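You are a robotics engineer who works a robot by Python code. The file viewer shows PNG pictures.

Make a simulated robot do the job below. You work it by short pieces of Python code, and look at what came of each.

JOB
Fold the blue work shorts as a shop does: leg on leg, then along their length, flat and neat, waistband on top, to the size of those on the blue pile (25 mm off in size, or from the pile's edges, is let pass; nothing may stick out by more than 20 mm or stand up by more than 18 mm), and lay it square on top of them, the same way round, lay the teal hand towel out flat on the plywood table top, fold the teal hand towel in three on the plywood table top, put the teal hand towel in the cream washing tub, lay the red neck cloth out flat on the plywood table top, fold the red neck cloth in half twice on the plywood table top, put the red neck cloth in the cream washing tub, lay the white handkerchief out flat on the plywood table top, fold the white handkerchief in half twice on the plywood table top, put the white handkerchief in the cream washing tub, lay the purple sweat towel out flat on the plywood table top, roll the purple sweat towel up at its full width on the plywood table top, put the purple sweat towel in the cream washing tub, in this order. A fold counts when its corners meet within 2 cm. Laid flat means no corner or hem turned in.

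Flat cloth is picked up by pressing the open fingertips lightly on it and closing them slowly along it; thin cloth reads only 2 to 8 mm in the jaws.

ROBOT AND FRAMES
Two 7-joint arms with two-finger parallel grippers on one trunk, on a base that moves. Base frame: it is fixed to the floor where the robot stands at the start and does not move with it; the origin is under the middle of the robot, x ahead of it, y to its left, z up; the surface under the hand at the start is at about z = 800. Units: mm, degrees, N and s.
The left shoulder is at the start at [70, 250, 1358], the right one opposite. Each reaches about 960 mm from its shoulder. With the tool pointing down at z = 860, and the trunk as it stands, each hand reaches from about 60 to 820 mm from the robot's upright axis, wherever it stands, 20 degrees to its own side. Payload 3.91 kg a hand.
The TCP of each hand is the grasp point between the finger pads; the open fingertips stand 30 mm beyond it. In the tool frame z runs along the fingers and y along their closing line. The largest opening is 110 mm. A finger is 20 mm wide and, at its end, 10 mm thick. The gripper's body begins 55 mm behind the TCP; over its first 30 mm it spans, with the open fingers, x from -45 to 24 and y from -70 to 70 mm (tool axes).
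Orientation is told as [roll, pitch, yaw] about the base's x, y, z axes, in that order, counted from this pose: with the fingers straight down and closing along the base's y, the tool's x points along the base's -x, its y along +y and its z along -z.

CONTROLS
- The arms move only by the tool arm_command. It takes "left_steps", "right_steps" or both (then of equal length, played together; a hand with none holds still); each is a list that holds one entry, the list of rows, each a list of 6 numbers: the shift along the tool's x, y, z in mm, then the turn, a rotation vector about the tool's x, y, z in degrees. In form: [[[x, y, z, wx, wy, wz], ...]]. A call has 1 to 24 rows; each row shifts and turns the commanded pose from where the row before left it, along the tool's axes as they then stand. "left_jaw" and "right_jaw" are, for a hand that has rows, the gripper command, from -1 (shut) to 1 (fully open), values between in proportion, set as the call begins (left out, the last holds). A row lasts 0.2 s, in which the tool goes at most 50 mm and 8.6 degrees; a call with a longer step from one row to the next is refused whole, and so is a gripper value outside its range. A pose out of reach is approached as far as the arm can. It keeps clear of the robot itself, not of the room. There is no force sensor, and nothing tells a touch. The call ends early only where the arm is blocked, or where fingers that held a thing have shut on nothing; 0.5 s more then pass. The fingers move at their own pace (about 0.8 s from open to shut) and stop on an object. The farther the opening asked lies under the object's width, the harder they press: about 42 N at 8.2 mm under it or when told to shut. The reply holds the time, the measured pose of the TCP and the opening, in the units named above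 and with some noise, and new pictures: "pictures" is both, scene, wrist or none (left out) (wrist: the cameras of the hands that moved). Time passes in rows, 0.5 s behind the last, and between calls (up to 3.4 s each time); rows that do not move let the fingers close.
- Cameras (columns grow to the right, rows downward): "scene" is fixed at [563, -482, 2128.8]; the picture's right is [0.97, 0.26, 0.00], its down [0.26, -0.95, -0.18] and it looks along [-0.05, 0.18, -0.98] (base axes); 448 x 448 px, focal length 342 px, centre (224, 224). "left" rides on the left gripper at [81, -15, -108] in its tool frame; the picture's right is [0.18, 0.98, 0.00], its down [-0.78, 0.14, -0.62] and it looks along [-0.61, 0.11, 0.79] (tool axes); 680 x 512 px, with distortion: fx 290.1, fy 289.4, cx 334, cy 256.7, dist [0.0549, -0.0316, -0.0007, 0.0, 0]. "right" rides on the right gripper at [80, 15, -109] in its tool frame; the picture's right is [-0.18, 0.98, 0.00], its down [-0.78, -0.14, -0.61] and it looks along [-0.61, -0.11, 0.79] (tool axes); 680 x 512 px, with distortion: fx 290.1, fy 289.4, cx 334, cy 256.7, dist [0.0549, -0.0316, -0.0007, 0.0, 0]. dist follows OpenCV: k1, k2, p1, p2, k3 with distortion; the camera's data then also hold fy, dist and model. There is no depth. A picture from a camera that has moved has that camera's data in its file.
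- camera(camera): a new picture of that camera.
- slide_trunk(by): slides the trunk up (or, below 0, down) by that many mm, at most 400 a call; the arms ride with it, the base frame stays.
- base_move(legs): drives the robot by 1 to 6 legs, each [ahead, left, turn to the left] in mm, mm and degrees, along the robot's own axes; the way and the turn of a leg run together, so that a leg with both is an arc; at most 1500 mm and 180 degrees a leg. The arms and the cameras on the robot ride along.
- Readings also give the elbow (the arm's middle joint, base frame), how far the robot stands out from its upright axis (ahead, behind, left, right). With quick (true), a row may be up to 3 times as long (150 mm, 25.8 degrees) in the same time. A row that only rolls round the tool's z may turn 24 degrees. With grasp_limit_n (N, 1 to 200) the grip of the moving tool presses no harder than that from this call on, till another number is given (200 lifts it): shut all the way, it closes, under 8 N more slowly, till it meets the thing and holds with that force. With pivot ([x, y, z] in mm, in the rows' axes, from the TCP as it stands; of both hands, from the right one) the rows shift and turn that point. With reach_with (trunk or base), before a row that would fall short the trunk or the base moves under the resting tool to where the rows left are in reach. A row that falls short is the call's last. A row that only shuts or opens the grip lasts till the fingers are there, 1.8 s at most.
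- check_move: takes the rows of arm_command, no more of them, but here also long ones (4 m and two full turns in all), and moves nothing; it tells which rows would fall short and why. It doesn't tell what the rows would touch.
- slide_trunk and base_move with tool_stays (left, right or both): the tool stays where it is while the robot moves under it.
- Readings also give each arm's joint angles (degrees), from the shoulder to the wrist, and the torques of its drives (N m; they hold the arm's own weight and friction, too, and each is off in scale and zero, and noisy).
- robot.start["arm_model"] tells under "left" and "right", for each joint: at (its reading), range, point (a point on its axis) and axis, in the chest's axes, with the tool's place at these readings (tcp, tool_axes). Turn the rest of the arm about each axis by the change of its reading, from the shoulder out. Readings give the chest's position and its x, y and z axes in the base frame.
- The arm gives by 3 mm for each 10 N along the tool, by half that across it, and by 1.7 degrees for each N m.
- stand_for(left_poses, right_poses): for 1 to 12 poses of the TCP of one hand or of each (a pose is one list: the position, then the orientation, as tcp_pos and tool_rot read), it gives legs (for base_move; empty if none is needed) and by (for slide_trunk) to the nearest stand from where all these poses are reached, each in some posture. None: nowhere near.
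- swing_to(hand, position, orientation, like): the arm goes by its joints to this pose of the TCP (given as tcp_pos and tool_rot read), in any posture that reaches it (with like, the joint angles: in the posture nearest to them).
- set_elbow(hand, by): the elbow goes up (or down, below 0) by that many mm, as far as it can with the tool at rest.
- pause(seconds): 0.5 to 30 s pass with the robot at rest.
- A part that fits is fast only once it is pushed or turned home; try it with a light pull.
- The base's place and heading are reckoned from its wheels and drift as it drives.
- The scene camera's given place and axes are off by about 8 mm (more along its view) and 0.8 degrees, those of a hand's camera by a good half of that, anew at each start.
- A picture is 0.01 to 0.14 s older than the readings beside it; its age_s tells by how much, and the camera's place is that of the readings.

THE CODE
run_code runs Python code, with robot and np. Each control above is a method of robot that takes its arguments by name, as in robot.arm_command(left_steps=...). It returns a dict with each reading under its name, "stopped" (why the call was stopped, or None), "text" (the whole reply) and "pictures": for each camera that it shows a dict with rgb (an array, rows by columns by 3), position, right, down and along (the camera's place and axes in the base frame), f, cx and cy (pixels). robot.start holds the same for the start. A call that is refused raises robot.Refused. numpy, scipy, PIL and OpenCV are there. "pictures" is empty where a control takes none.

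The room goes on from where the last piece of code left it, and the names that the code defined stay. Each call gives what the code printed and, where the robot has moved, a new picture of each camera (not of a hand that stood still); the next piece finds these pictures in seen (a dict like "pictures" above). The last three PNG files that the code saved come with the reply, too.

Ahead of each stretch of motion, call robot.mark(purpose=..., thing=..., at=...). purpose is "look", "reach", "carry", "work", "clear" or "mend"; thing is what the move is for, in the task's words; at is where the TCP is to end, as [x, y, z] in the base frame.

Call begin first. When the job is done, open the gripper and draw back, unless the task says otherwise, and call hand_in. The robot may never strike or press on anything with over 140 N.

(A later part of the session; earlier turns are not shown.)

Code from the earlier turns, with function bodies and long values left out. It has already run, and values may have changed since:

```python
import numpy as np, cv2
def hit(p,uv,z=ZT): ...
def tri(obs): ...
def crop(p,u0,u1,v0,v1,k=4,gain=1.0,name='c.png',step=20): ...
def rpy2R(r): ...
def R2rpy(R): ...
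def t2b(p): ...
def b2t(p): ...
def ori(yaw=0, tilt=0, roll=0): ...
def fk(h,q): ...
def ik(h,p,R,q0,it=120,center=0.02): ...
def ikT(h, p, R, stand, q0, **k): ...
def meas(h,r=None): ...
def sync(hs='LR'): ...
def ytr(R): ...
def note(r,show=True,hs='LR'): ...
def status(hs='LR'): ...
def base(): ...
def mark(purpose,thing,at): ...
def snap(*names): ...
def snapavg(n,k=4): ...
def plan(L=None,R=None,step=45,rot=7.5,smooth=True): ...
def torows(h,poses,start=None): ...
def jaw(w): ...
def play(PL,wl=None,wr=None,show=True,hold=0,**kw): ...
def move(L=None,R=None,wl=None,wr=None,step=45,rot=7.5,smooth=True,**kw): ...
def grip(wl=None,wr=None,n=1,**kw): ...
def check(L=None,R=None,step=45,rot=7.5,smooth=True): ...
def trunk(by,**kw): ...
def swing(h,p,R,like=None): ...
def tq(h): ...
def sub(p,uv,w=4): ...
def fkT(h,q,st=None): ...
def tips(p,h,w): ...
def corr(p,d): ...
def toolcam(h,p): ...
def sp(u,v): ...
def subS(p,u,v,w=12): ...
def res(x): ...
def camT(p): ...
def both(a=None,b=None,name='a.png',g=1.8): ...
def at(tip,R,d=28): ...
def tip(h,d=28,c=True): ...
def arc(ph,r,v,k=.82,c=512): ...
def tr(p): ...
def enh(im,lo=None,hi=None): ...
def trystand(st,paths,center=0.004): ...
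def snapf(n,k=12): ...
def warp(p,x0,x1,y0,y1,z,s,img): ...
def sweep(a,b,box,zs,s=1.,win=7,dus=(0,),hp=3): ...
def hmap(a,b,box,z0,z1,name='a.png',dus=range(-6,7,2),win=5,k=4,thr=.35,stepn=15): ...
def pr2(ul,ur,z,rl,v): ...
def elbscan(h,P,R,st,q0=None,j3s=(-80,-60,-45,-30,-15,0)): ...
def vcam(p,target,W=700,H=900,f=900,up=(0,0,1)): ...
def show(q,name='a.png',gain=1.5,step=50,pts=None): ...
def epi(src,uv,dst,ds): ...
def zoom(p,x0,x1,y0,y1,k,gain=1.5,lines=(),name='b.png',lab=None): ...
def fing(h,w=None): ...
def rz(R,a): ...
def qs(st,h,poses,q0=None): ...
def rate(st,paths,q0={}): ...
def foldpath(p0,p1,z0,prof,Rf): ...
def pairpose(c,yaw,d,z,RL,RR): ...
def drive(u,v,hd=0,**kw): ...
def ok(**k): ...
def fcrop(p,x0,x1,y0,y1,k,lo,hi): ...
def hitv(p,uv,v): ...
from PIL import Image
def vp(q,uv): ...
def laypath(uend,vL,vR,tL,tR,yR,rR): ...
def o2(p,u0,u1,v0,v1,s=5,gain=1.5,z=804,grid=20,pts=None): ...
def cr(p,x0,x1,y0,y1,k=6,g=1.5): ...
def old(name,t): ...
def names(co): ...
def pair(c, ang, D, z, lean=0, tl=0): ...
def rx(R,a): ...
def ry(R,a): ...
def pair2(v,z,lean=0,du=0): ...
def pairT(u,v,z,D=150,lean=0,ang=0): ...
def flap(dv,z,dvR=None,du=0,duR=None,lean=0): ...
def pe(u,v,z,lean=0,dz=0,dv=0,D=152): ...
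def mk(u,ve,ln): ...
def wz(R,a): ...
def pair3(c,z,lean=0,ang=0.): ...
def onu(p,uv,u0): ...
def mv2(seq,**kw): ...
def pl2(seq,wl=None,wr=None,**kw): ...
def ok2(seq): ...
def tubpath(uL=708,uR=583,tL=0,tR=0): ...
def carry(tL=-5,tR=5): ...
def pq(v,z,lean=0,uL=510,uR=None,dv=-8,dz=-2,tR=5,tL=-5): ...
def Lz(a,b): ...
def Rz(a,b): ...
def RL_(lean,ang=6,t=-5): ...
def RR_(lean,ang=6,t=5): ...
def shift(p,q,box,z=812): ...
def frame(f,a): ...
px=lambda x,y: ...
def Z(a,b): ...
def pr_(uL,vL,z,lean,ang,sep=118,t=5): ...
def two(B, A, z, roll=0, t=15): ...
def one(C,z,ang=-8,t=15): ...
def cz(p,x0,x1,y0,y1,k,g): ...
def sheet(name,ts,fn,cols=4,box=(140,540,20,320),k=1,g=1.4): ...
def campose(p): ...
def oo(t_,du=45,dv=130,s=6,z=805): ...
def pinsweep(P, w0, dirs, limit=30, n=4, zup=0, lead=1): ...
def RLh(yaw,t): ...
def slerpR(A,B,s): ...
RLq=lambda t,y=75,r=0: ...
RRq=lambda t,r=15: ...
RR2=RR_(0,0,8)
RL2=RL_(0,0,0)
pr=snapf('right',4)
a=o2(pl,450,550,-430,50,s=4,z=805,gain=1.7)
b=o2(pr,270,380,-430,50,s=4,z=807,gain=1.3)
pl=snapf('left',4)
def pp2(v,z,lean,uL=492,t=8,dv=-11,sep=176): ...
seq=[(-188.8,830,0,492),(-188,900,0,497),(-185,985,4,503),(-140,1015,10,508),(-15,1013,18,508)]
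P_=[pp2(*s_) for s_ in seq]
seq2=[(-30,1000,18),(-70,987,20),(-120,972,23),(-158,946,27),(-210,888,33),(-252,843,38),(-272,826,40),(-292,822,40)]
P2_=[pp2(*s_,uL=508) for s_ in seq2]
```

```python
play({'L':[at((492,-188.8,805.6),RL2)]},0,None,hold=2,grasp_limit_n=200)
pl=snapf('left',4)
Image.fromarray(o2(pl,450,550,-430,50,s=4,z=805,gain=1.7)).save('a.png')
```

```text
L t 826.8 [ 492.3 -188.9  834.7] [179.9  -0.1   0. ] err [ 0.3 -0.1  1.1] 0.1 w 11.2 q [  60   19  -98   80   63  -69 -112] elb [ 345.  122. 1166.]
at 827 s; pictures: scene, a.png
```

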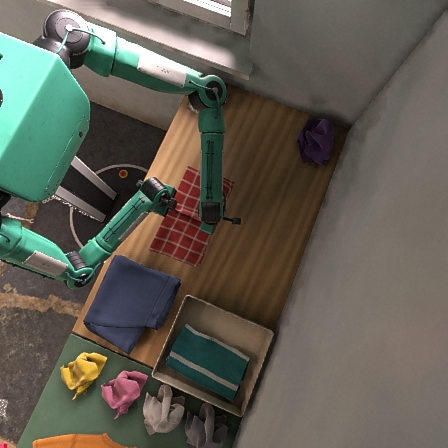

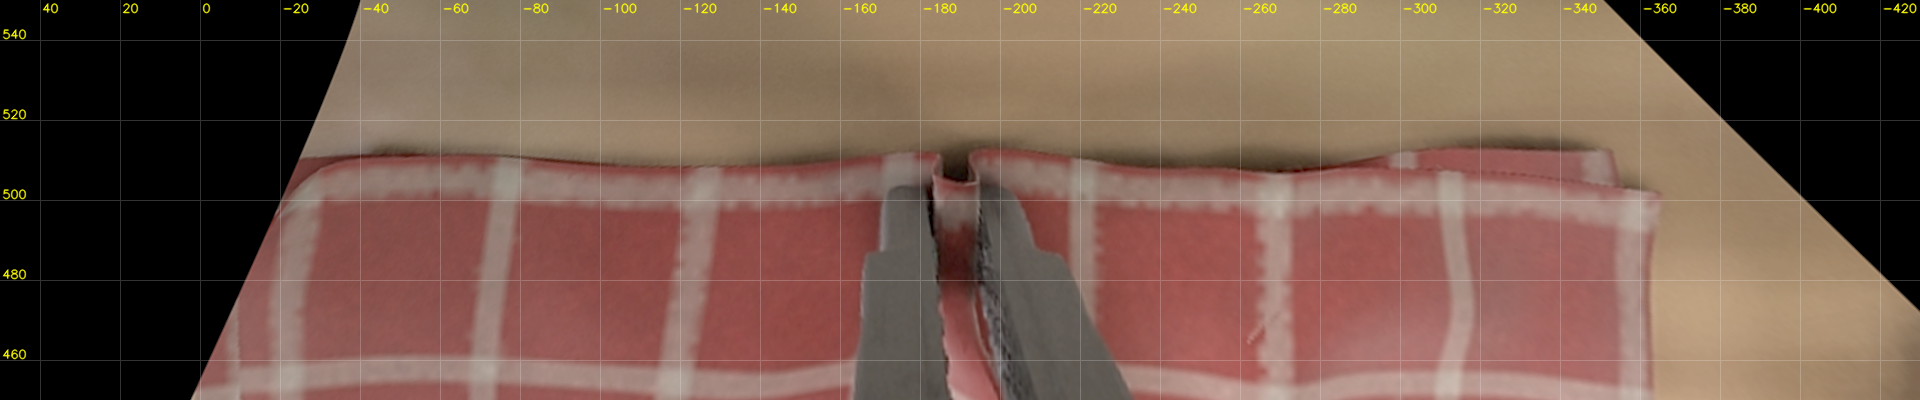

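```python
mark('mend','red neck cloth',(492,-184,830))
play({'L':[at((492,-188.8,805.2),RL2)]},54,None,hold=2,grasp_limit_n=30)
move(L=[at((492,-188.8,811),RL2),at((492,-184.8,811),RL2)],step=6)
pl=snapf('left',4)
Image.fromarray(o2(pl,450,550,-430,50,s=4,z=805,gain=1.7)).save('a.png')
```

```text
L t 828.0 [ 491.5 -188.3  834.4] [179.9  -0.1   0. ] err [-0.5  0.5  1.2] 0.1 w 53.4 q [  60   19  -98   80   63  -69 -112] elb [ 345.  123. 1166.]
L t 828.8 [ 492.1 -183.8  839.2] [179.9  -0.1   0.1] err [0.1 1.  0.2] 0.2 w 53.8 q [  60   20  -98   82   64  -69 -112] elb [ 345.  128. 1169.]
at 829 s; pictures: scene, left, a.png
```

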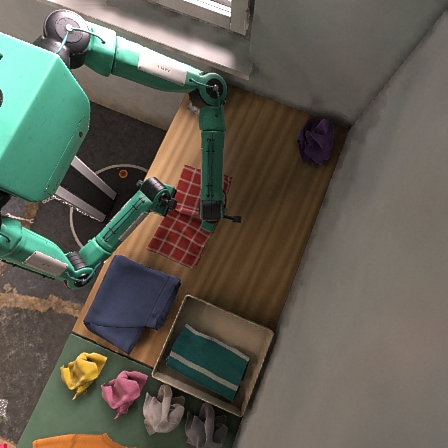

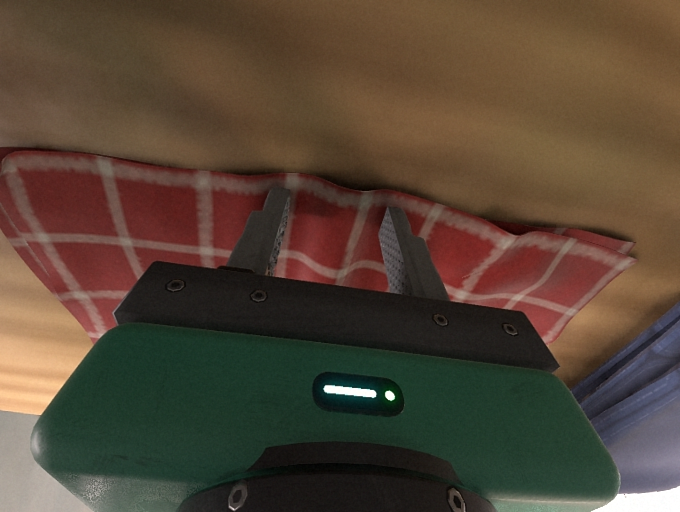

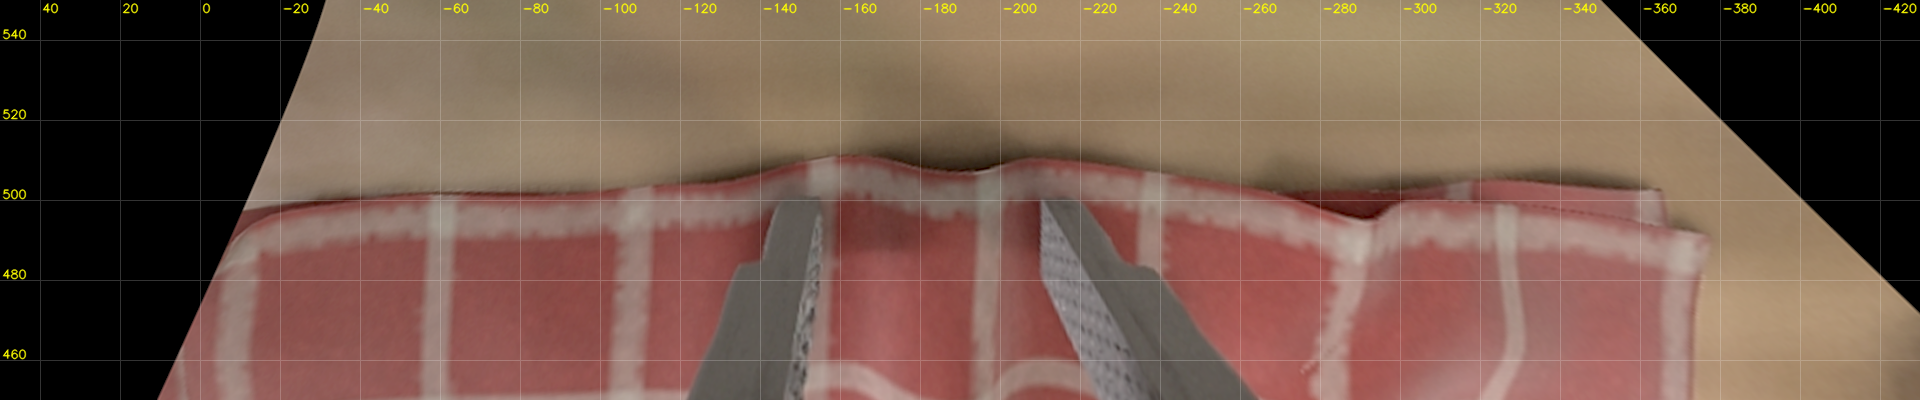

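```python
mark('work','red neck cloth',(492,-184,830))
move(L=[at((492,-184.8,803.8),RL2)],step=8)
grip(wl=0,grasp_limit_n=40)
pl=snapf('left',4)
Image.fromarray(o2(pl,450,550,-430,50,s=4,z=805,gain=1.7)).save('a.png')
```

```text
L t 829.3 [ 492.  -184.4  834.5] [179.9  -0.1  -0.1] err [-0.   0.4  2.7] 0.2 w 53.8 q [  60   20  -98   81   63  -69 -112] elb [ 344.  126. 1167.]
L t 830.9 [ 491.7 -185.4  834.6] [179.8  -0.2   0.1] err [-0.3 -0.6  2.8] 0.3 w 3.2 q [  60   20  -98   81   63  -69 -112] elb [ 344.  126. 1166.]
at 831 s; pictures: scene, left, a.png
```

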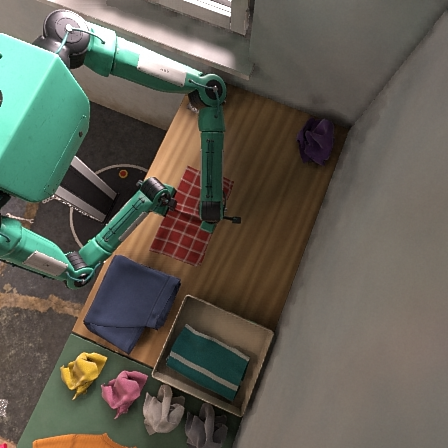

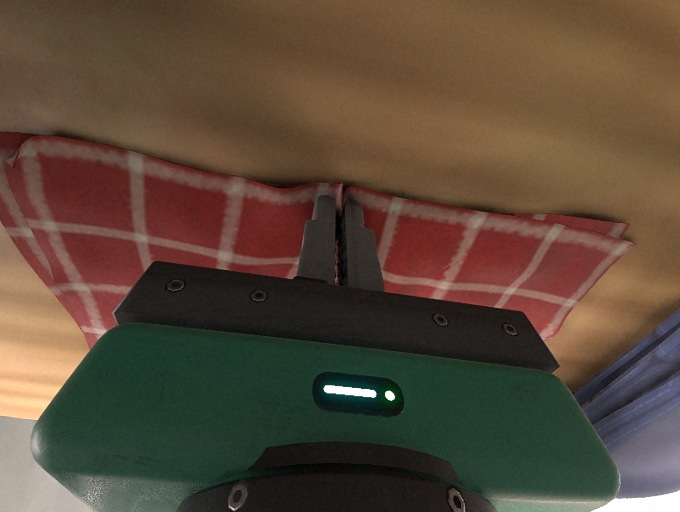

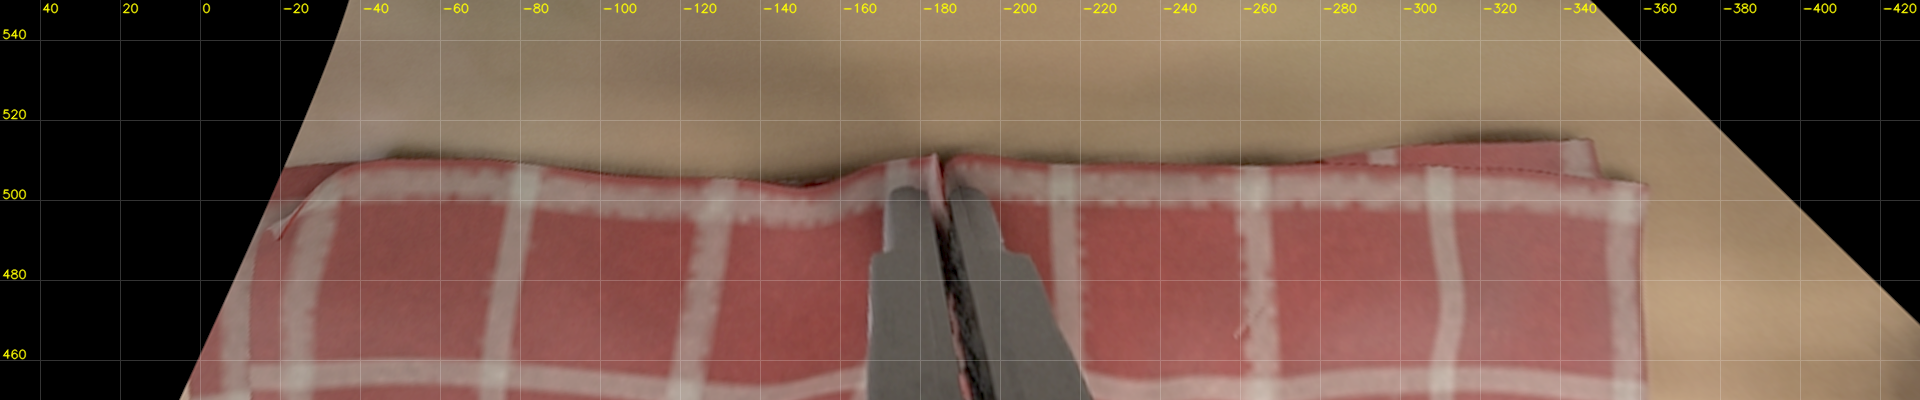

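```python
mark('mend','red neck cloth',(497,-20,835))
play({'L':[at((492,-184.8,805.2),RL2)],'R':[at((317,-200,803.2),RR2)]},58,60,hold=2,grasp_limit_n=40)
Lp_=[at((492,-184,835),RL2),at((495,-90,850),RL2),at((497,-25,826),RL2)]
RR3=RR_(0,0,10)
Rp_=[at((318,-200,840),RR2),at((420,-275,860),RR3),at((517,-345,826),RR3)]
if ok(L=Lp_,R=Rp_):
    move(L=Lp_[:1],R=Rp_[:1],step=30)
    move(L=Lp_[1:],R=Rp_[1:],wl=0,wr=0,grasp_limit_n=200)
    pl=snapf('left',6);pr=snapf('right',6)
    a=o2(pl,440,540,-140,50,s=6,z=805,gain=1.7);b=o2(pr,440,540,-410,-280,s=6,z=805,gain=1.5)
    Image.fromarray(np.hstack([a,b])).save('a.png')
```

```text
L t 831.6 [ 492.7 -185.5  834.8] [179.8  -0.2   0.2] err [ 0.7 -0.7  1.6] 0.3 w 57.6 q [  60   20  -98   81   63  -69 -112] elb [ 344.  126. 1166.]
R t 831.6 [ 313.6 -199.7  832.2] [0.2 8.2 0. ] err [0.5 0.3 1.3] 0.3 w 59.5 q [ 18  10 -67 101  13 -95  68] elb [ 145. -542.  985.]
7 rows: every row is in reach
L t 832.5 [ 491.5 -183.7  862.8] [179.8  -0.2   0.3] err [-0.5  0.3 -0.2] 0.4 w 57.6 q [  62   21  -97   85   64  -71 -111] elb [ 347.  136. 1179.]
R t 832.5 [ 314.2 -200.3  867.9] [0.1 8.2 0.1] err [ 0.1 -0.3  0.2] 0.3 w 59.5 q [  20   10  -66  106   15 -100   69] elb [ 155. -542.  989.]
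L t 834.3 [496.7 -23.5 853.8] [179.8  -0.1   0.2] err [-0.3  1.5 -0.2] 0.3 w 0.0 q [  62   39  -98   90   66  -65 -123] elb [ 297.  247. 1207.]
R t 834.3 [ 512.  -344.9  854.5] [ 0.2 10.2  0. ] err [-0.1  0.1  0.9] 0.3 w 0.0 q [ 31  20 -54  89  29 -86  48] elb [ 220. -615. 1041.]
at 834 s; pictures: scene, right, left, a.png
```

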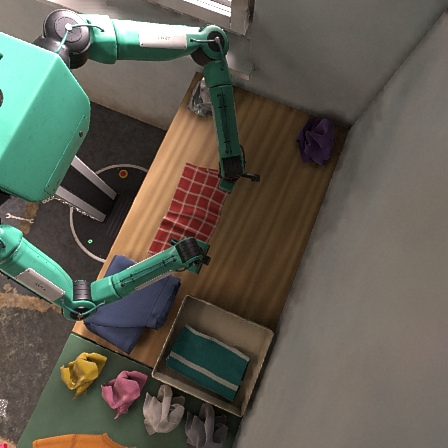

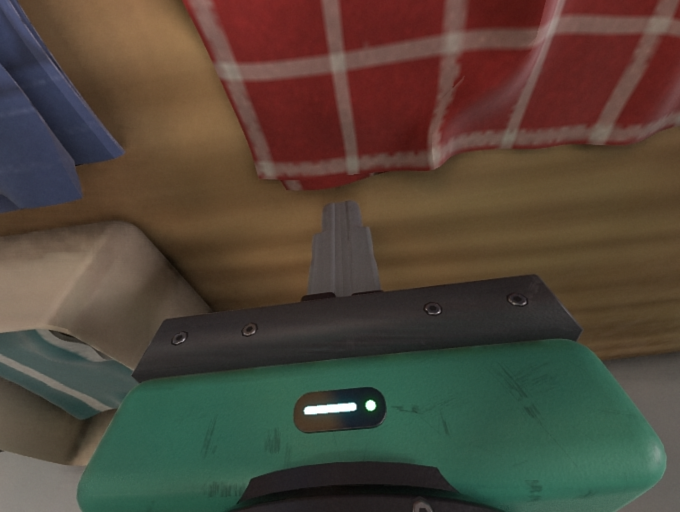

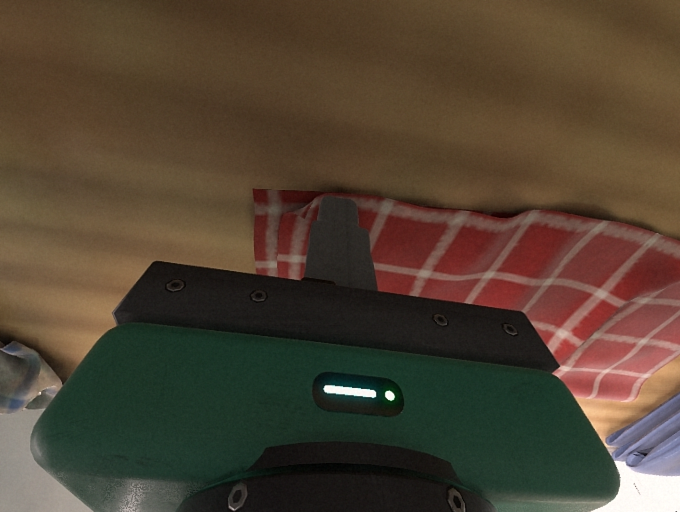

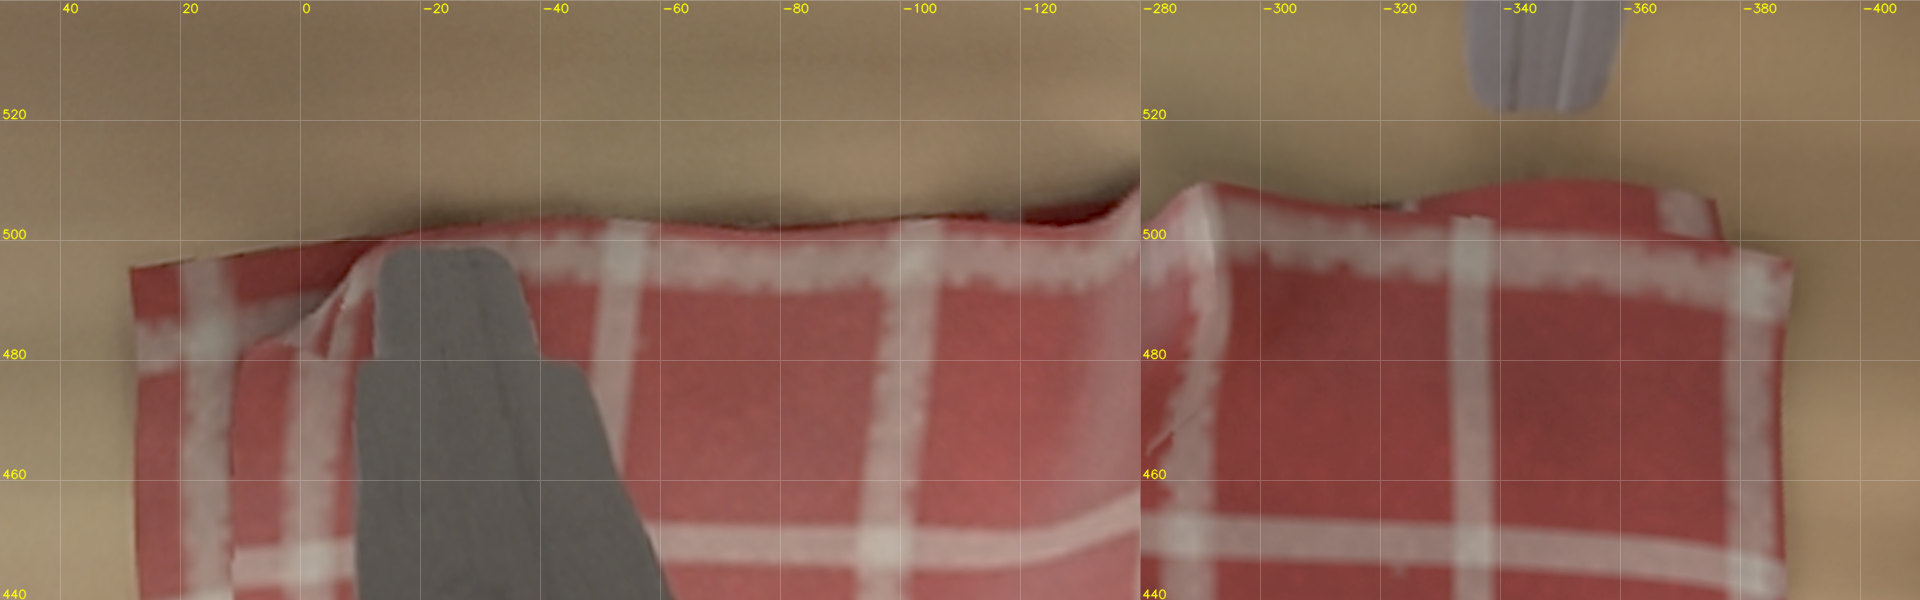

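```python
Lp_=[at((490,-26,805.7),RL2)];Rp_=[at((512.5,-352,804.3),RR3)]
if ok(L=Lp_,R=Rp_):
    move(L=Lp_,R=Rp_,step=10)
    pr=snapf('right',4)
    move(L=[at((490.5,-12,805.7),RL2)],step=5)
    pl=snapf('left',6);pr=snapf('right',6)
    a=o2(pl,440,540,-140,50,s=6,z=805,gain=1.7);b=o2(pr,440,540,-410,-280,s=6,z=805,gain=1.5)
    Image.fromarray(np.hstack([a,b])).save('a.png')
```

```text
1 rows: every row is in reach
L t 835.4 [491.  -25.2 834.7] [179.8  -0.3   0.2] err [1.  0.8 1. ] 0.4 w 0.0 q [  60   38  -98   88   65  -64 -122] elb [ 296.  243. 1197.]
R t 835.4 [ 508.6 -351.9  833.3] [ 0.2 10.2  0. ] err [0.9 0.1 1.4] 0.3 w 0.0 q [ 30  21 -54  87  28 -83  48] elb [ 212. -617. 1037.]
L t 836.4 [491.1 -12.1 834.9] [179.9  -0.2   0.3] err [ 0.6 -0.1  1.2] 0.4 w 0.0 q [  60   40  -98   88   66  -63 -124] elb [ 290.  251. 1200.]
at 836 s; pictures: scene, right, left, a.png
```

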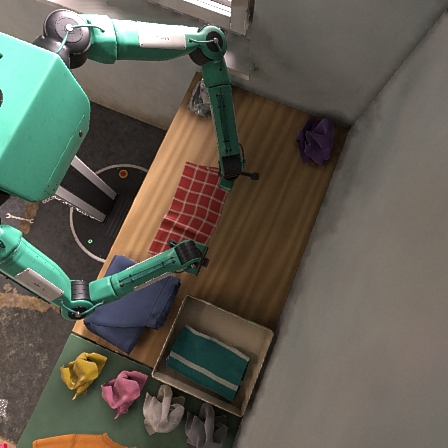

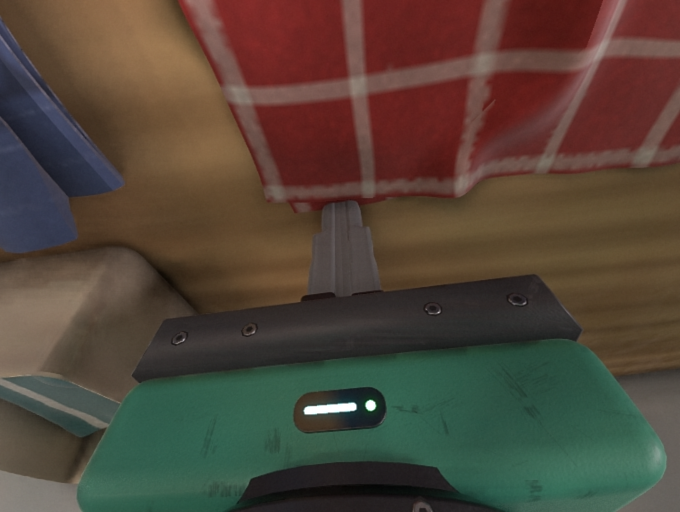

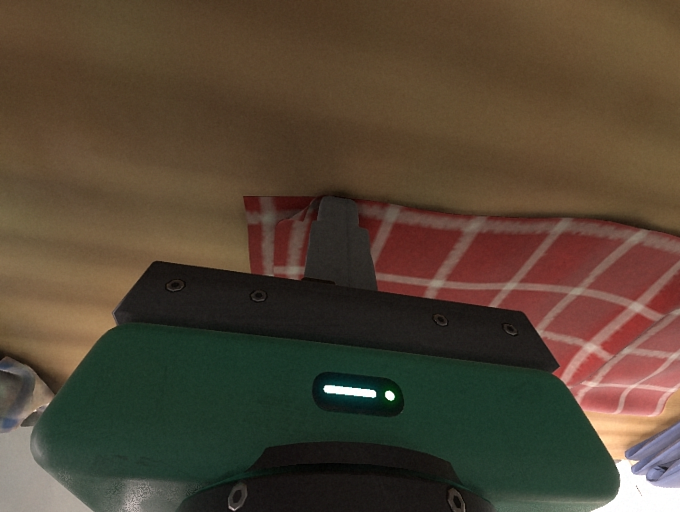

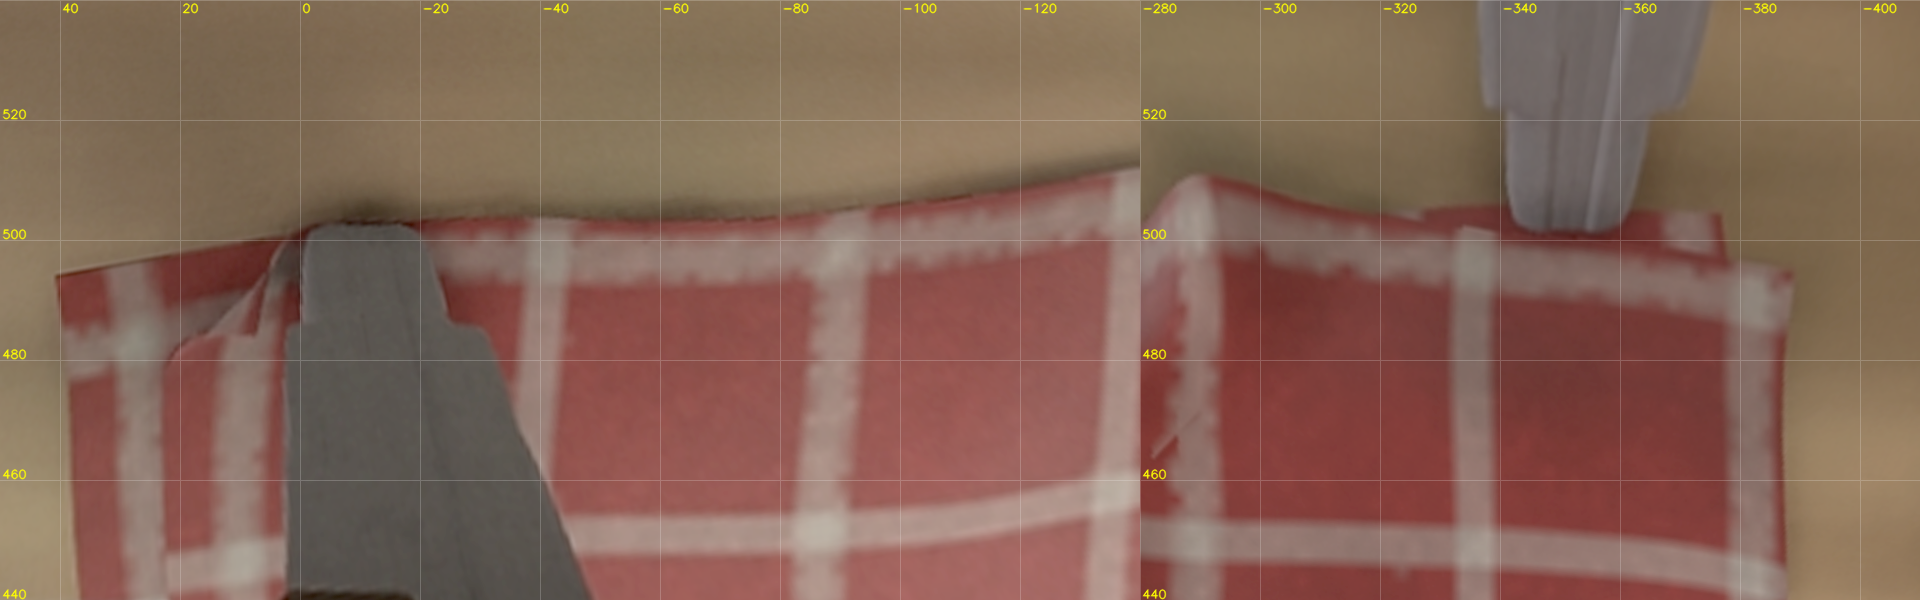

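```python
move(L=[at((490.5,4,805.9),RL2)],step=5)
pl=snapf('left',6);pr=snapf('right',6)
a=o2(pl,440,540,-130,60,s=6,z=805,gain=1.7);b=o2(pr,440,540,-410,-280,s=6,z=805,gain=1.5)
Image.fromarray(np.hstack([a,b])).save('a.png')
```

```text
L t 837.6 [491.2   3.2 835.2] [179.9  -0.2   0.4] err [ 0.7 -0.8  1.3] 0.5 w 0.0 q [  60   41  -98   88   66  -62 -125] elb [ 283.  259. 1203.]
at 838 s; pictures: scene, left, a.png
```

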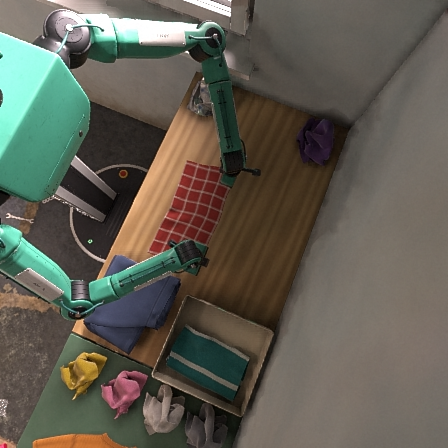

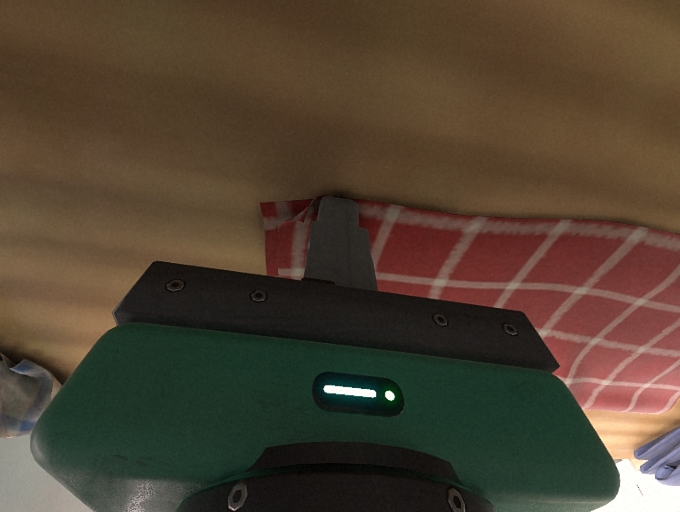

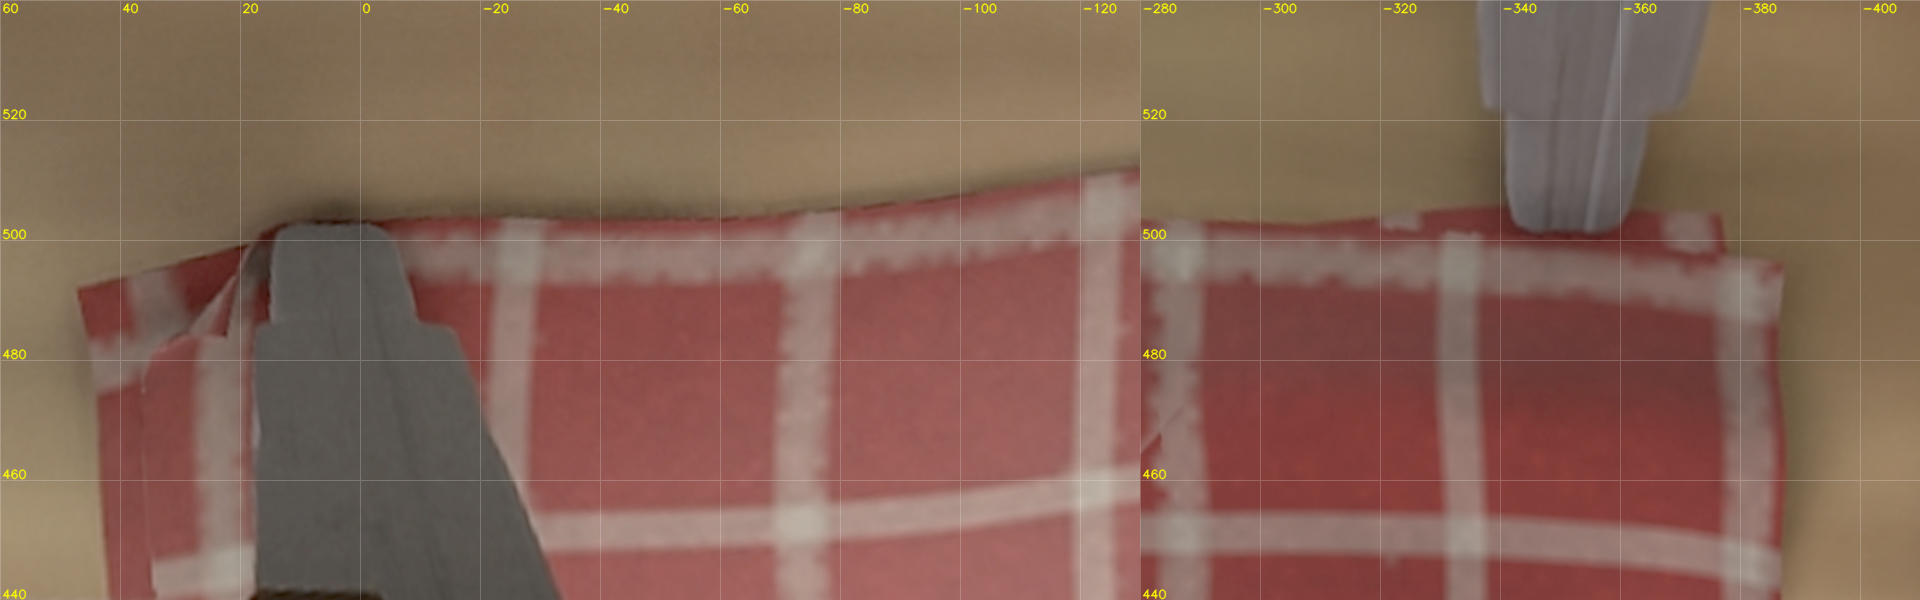

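```python
move(L=[at((490.5,11,805.9),RL2)],step=5)
pl=snapf('left',6);pr=snapf('right',6)
a=o2(pl,440,540,-130,60,s=6,z=805,gain=1.7);b=o2(pr,440,540,-410,-280,s=6,z=805,gain=1.5)
Image.fromarray(np.hstack([a,b])).save('a.png')
```

```text
L t 838.3 [491.1  10.9 834.8] [179.8  -0.2   0.4] err [ 0.6 -0.1  0.9] 0.5 w 0.0 q [  60   42  -98   88   66  -62 -126] elb [ 281.  264. 1204.]
at 838 s; pictures: scene, left, a.png
```

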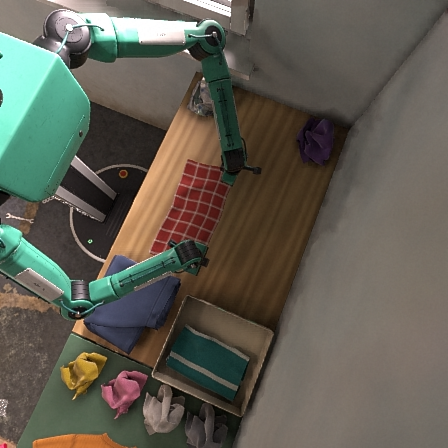

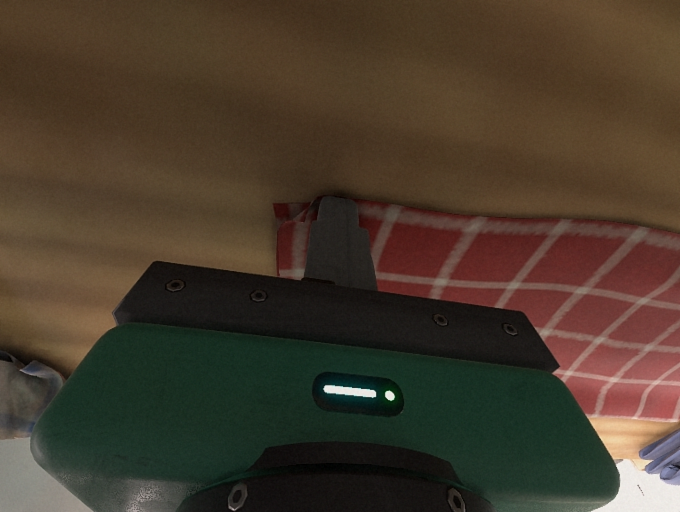

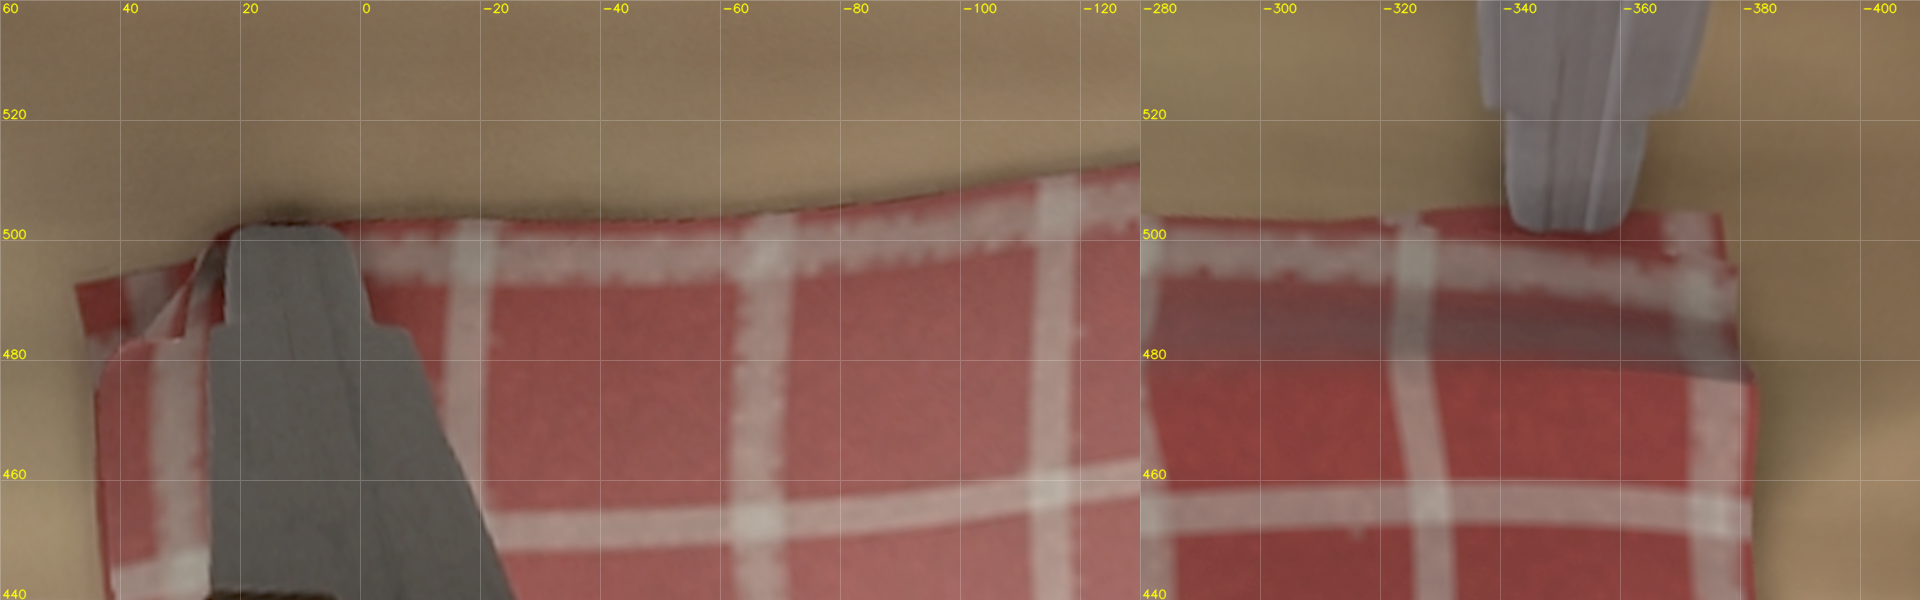

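```python
play({'L':[at((490.5,11,807.8),RL2),at((491,20,807.8),RL2),at((491,30,807.6),RL2),at((491,35,807.3),RL2),at((491,35,804.5),RL2),at((491,35,804.5),RL2),at((491,35,804.5),RL2)]})
Lp_=[at((491,35,825),RL2),at((497,-60,855),RL2),at((499,-165,845),RL2)]
Rp_=[at((512,-352,825),RR3),at((420,-280,855),RR3),at((322,-200,850),RR2)]
if ok(L=Lp_,R=Rp_):
    mark('reach','red neck cloth',(492,-165,830))
    move(L=Lp_[:1],R=Rp_[:1])
    move(L=Lp_[1:],R=Rp_[1:],wl=52,wr=52)
    pl=snapf('left',8);pr=snapf('right',8)
    a=o2(pl,450,550,-420,60,s=4,z=805,gain=1.7);b=o2(pr,270,380,-420,60,s=4,z=807,gain=1.3)
    Image.fromarray(np.vstack([a,b])).save('a.png')
```

```text
L t 839.8 [491.5  35.  834.7] [179.9  -0.1   0.4] err [ 0.5 -0.   2.2] 0.4 w 0.0 q [  60   44  -98   88   67  -61 -129] elb [ 271.  276. 1208.]
6 rows: every row is in reach
L t 840.6 [491.6  36.3 851.8] [179.8  -0.1   0.2] err [ 0.6  1.3 -1.2] 0.3 w 0.0 q [  61   46  -97   91   68  -63 -128] elb [ 269.  282. 1216.]
R t 840.6 [ 507.7 -351.5  852.3] [ 0.2 10.2  0. ] err [ 0.6  0.5 -0.3] 0.3 w 0.0 q [ 30  21 -53  90  29 -86  48] elb [ 215. -620. 1040.]
L t 842.4 [ 498.7 -163.8  872.5] [-179.9    0.1    0. ] err [-0.3  1.2 -0.5] 0.1 w 51.5 q [  63   24  -96   86   65  -72 -112] elb [ 346.  152. 1188.]
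R t 842.4 [ 318.9 -199.2  878.1] [0.  8.3 0.1] err [0.8 0.8 0.4] 0.3 w 52.2 q [  20   10  -66  106   15 -102   68] elb [ 157. -538.  990.]
at 842 s; pictures: scene, right, left, a.png
```

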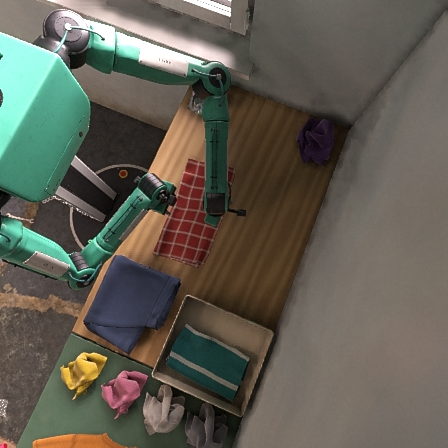

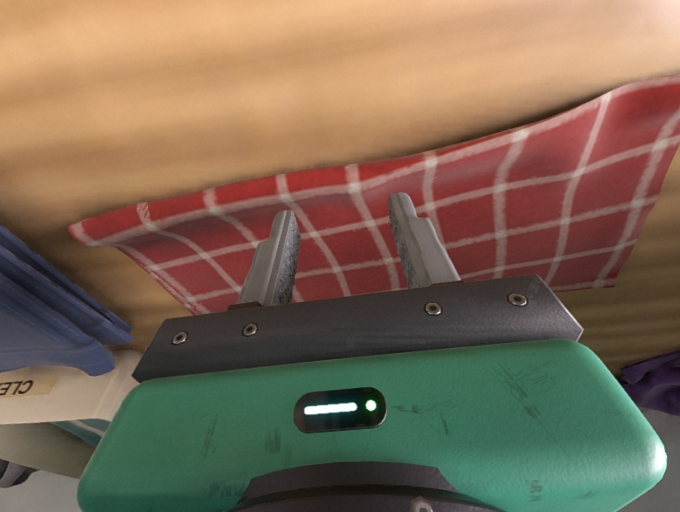

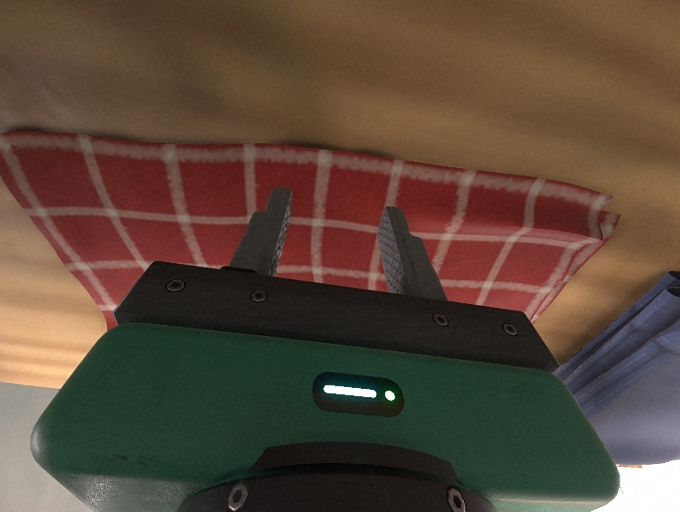

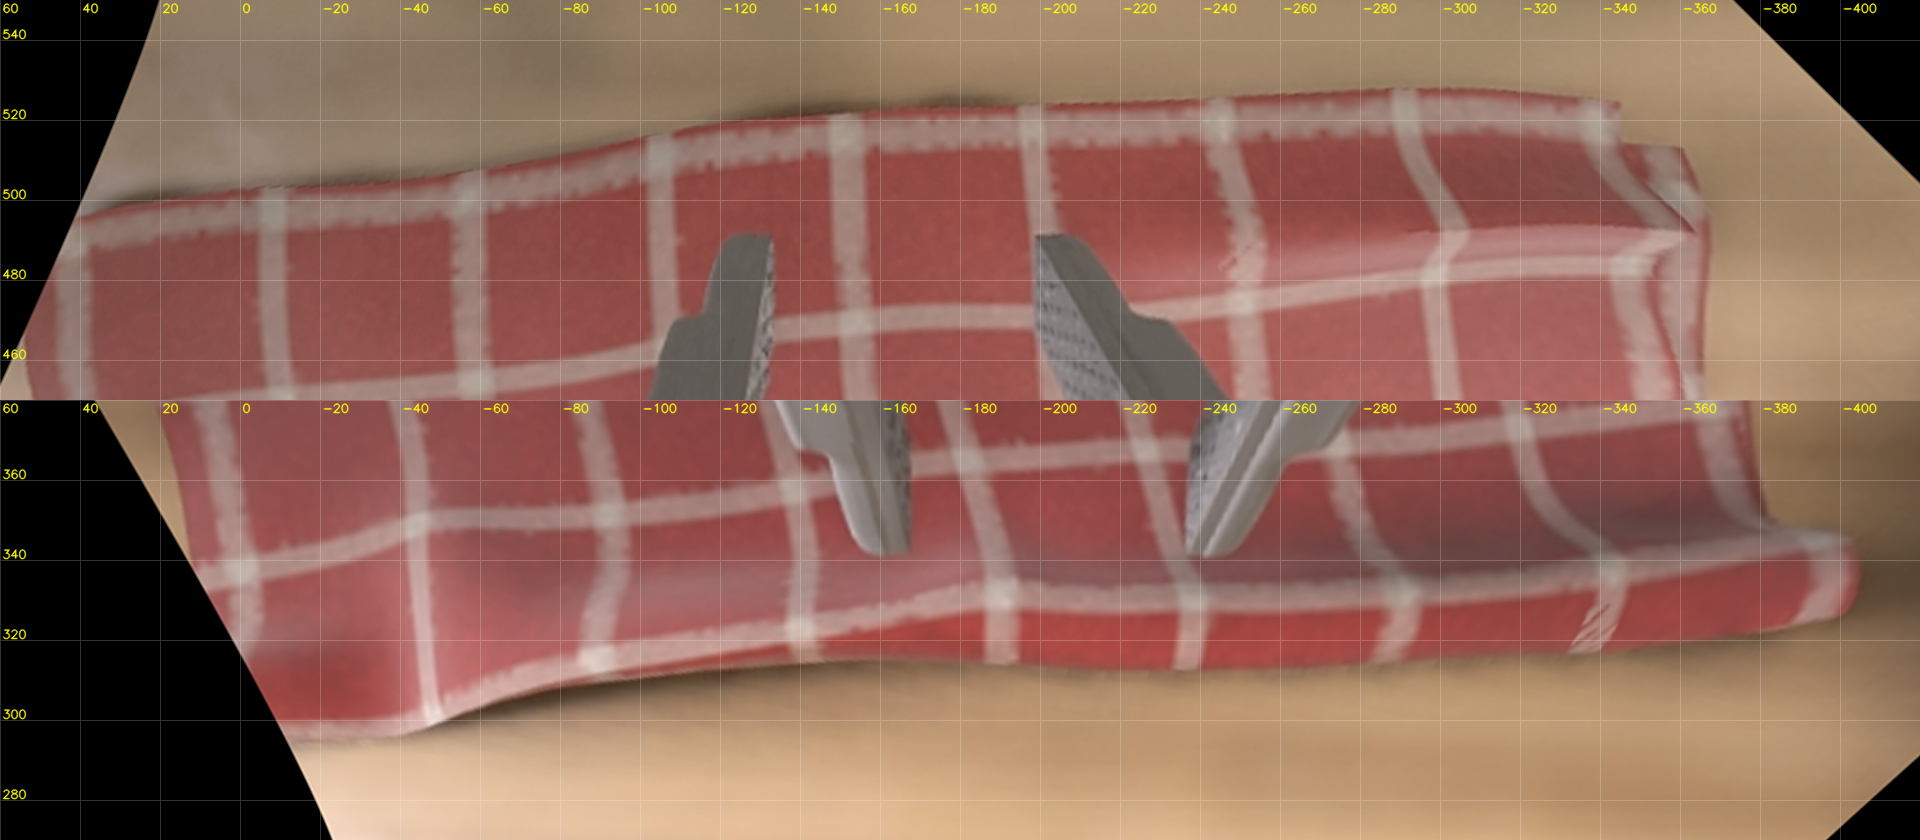

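```python
RL4=RL_(0,0,-10);RR4=RR_(0,0,8)
Lp_=[at((527,-270,830),RL4),at((527.5,-295,812),RL4),at((527.5,-296,806.3),RL4)]
Rp_=[at((335,-270,858),RR4),at((348,-310,850),RR4),at((350,-315,848),RR4)]
if ok(L=Lp_,R=Rp_):
    mark('mend','red neck cloth',(525,-315,834))
    move(L=Lp_,R=Rp_,wl=0,wr=70,step=30)
    move(L=[at((526,-313,806.3),RL4)],step=5)
    pl=snapf('left',8);pr=snapf('right',8)
    a=o2(pl,450,550,-420,60,s=4,z=805,gain=1.7);b=o2(pr,270,380,-420,60,s=4,z=807,gain=1.3)
    Image.fromarray(np.vstack([a,b])).save('a.png')
```

```text
4 rows: every row is in reach
L t 844.2 [ 522.9 -297.4  835.1] [-179.9  -10.1    0. ] err [ 0.3 -1.4  1.2] 0.1 w 0.0 q [  60    5  -99   69   54  -67 -105] elb [ 359.   24. 1158.]
R t 844.2 [ 347.  -315.2  875.9] [0.  8.2 0.2] err [ 0.9 -0.2  0.2] 0.3 w 70.4 q [ 19  24 -59 113  22 -97  62] elb [ 144. -639. 1011.]
L t 845.3 [ 521.2 -313.   835. ] [-179.9  -10.1   -0.1] err [ 0.1 -0.   1.1] 0.2 w 0.0 q [  60    3  -99   67   54  -68 -104] elb [ 359.    9. 1157.]
at 845 s; pictures: scene, right, left, a.png
```

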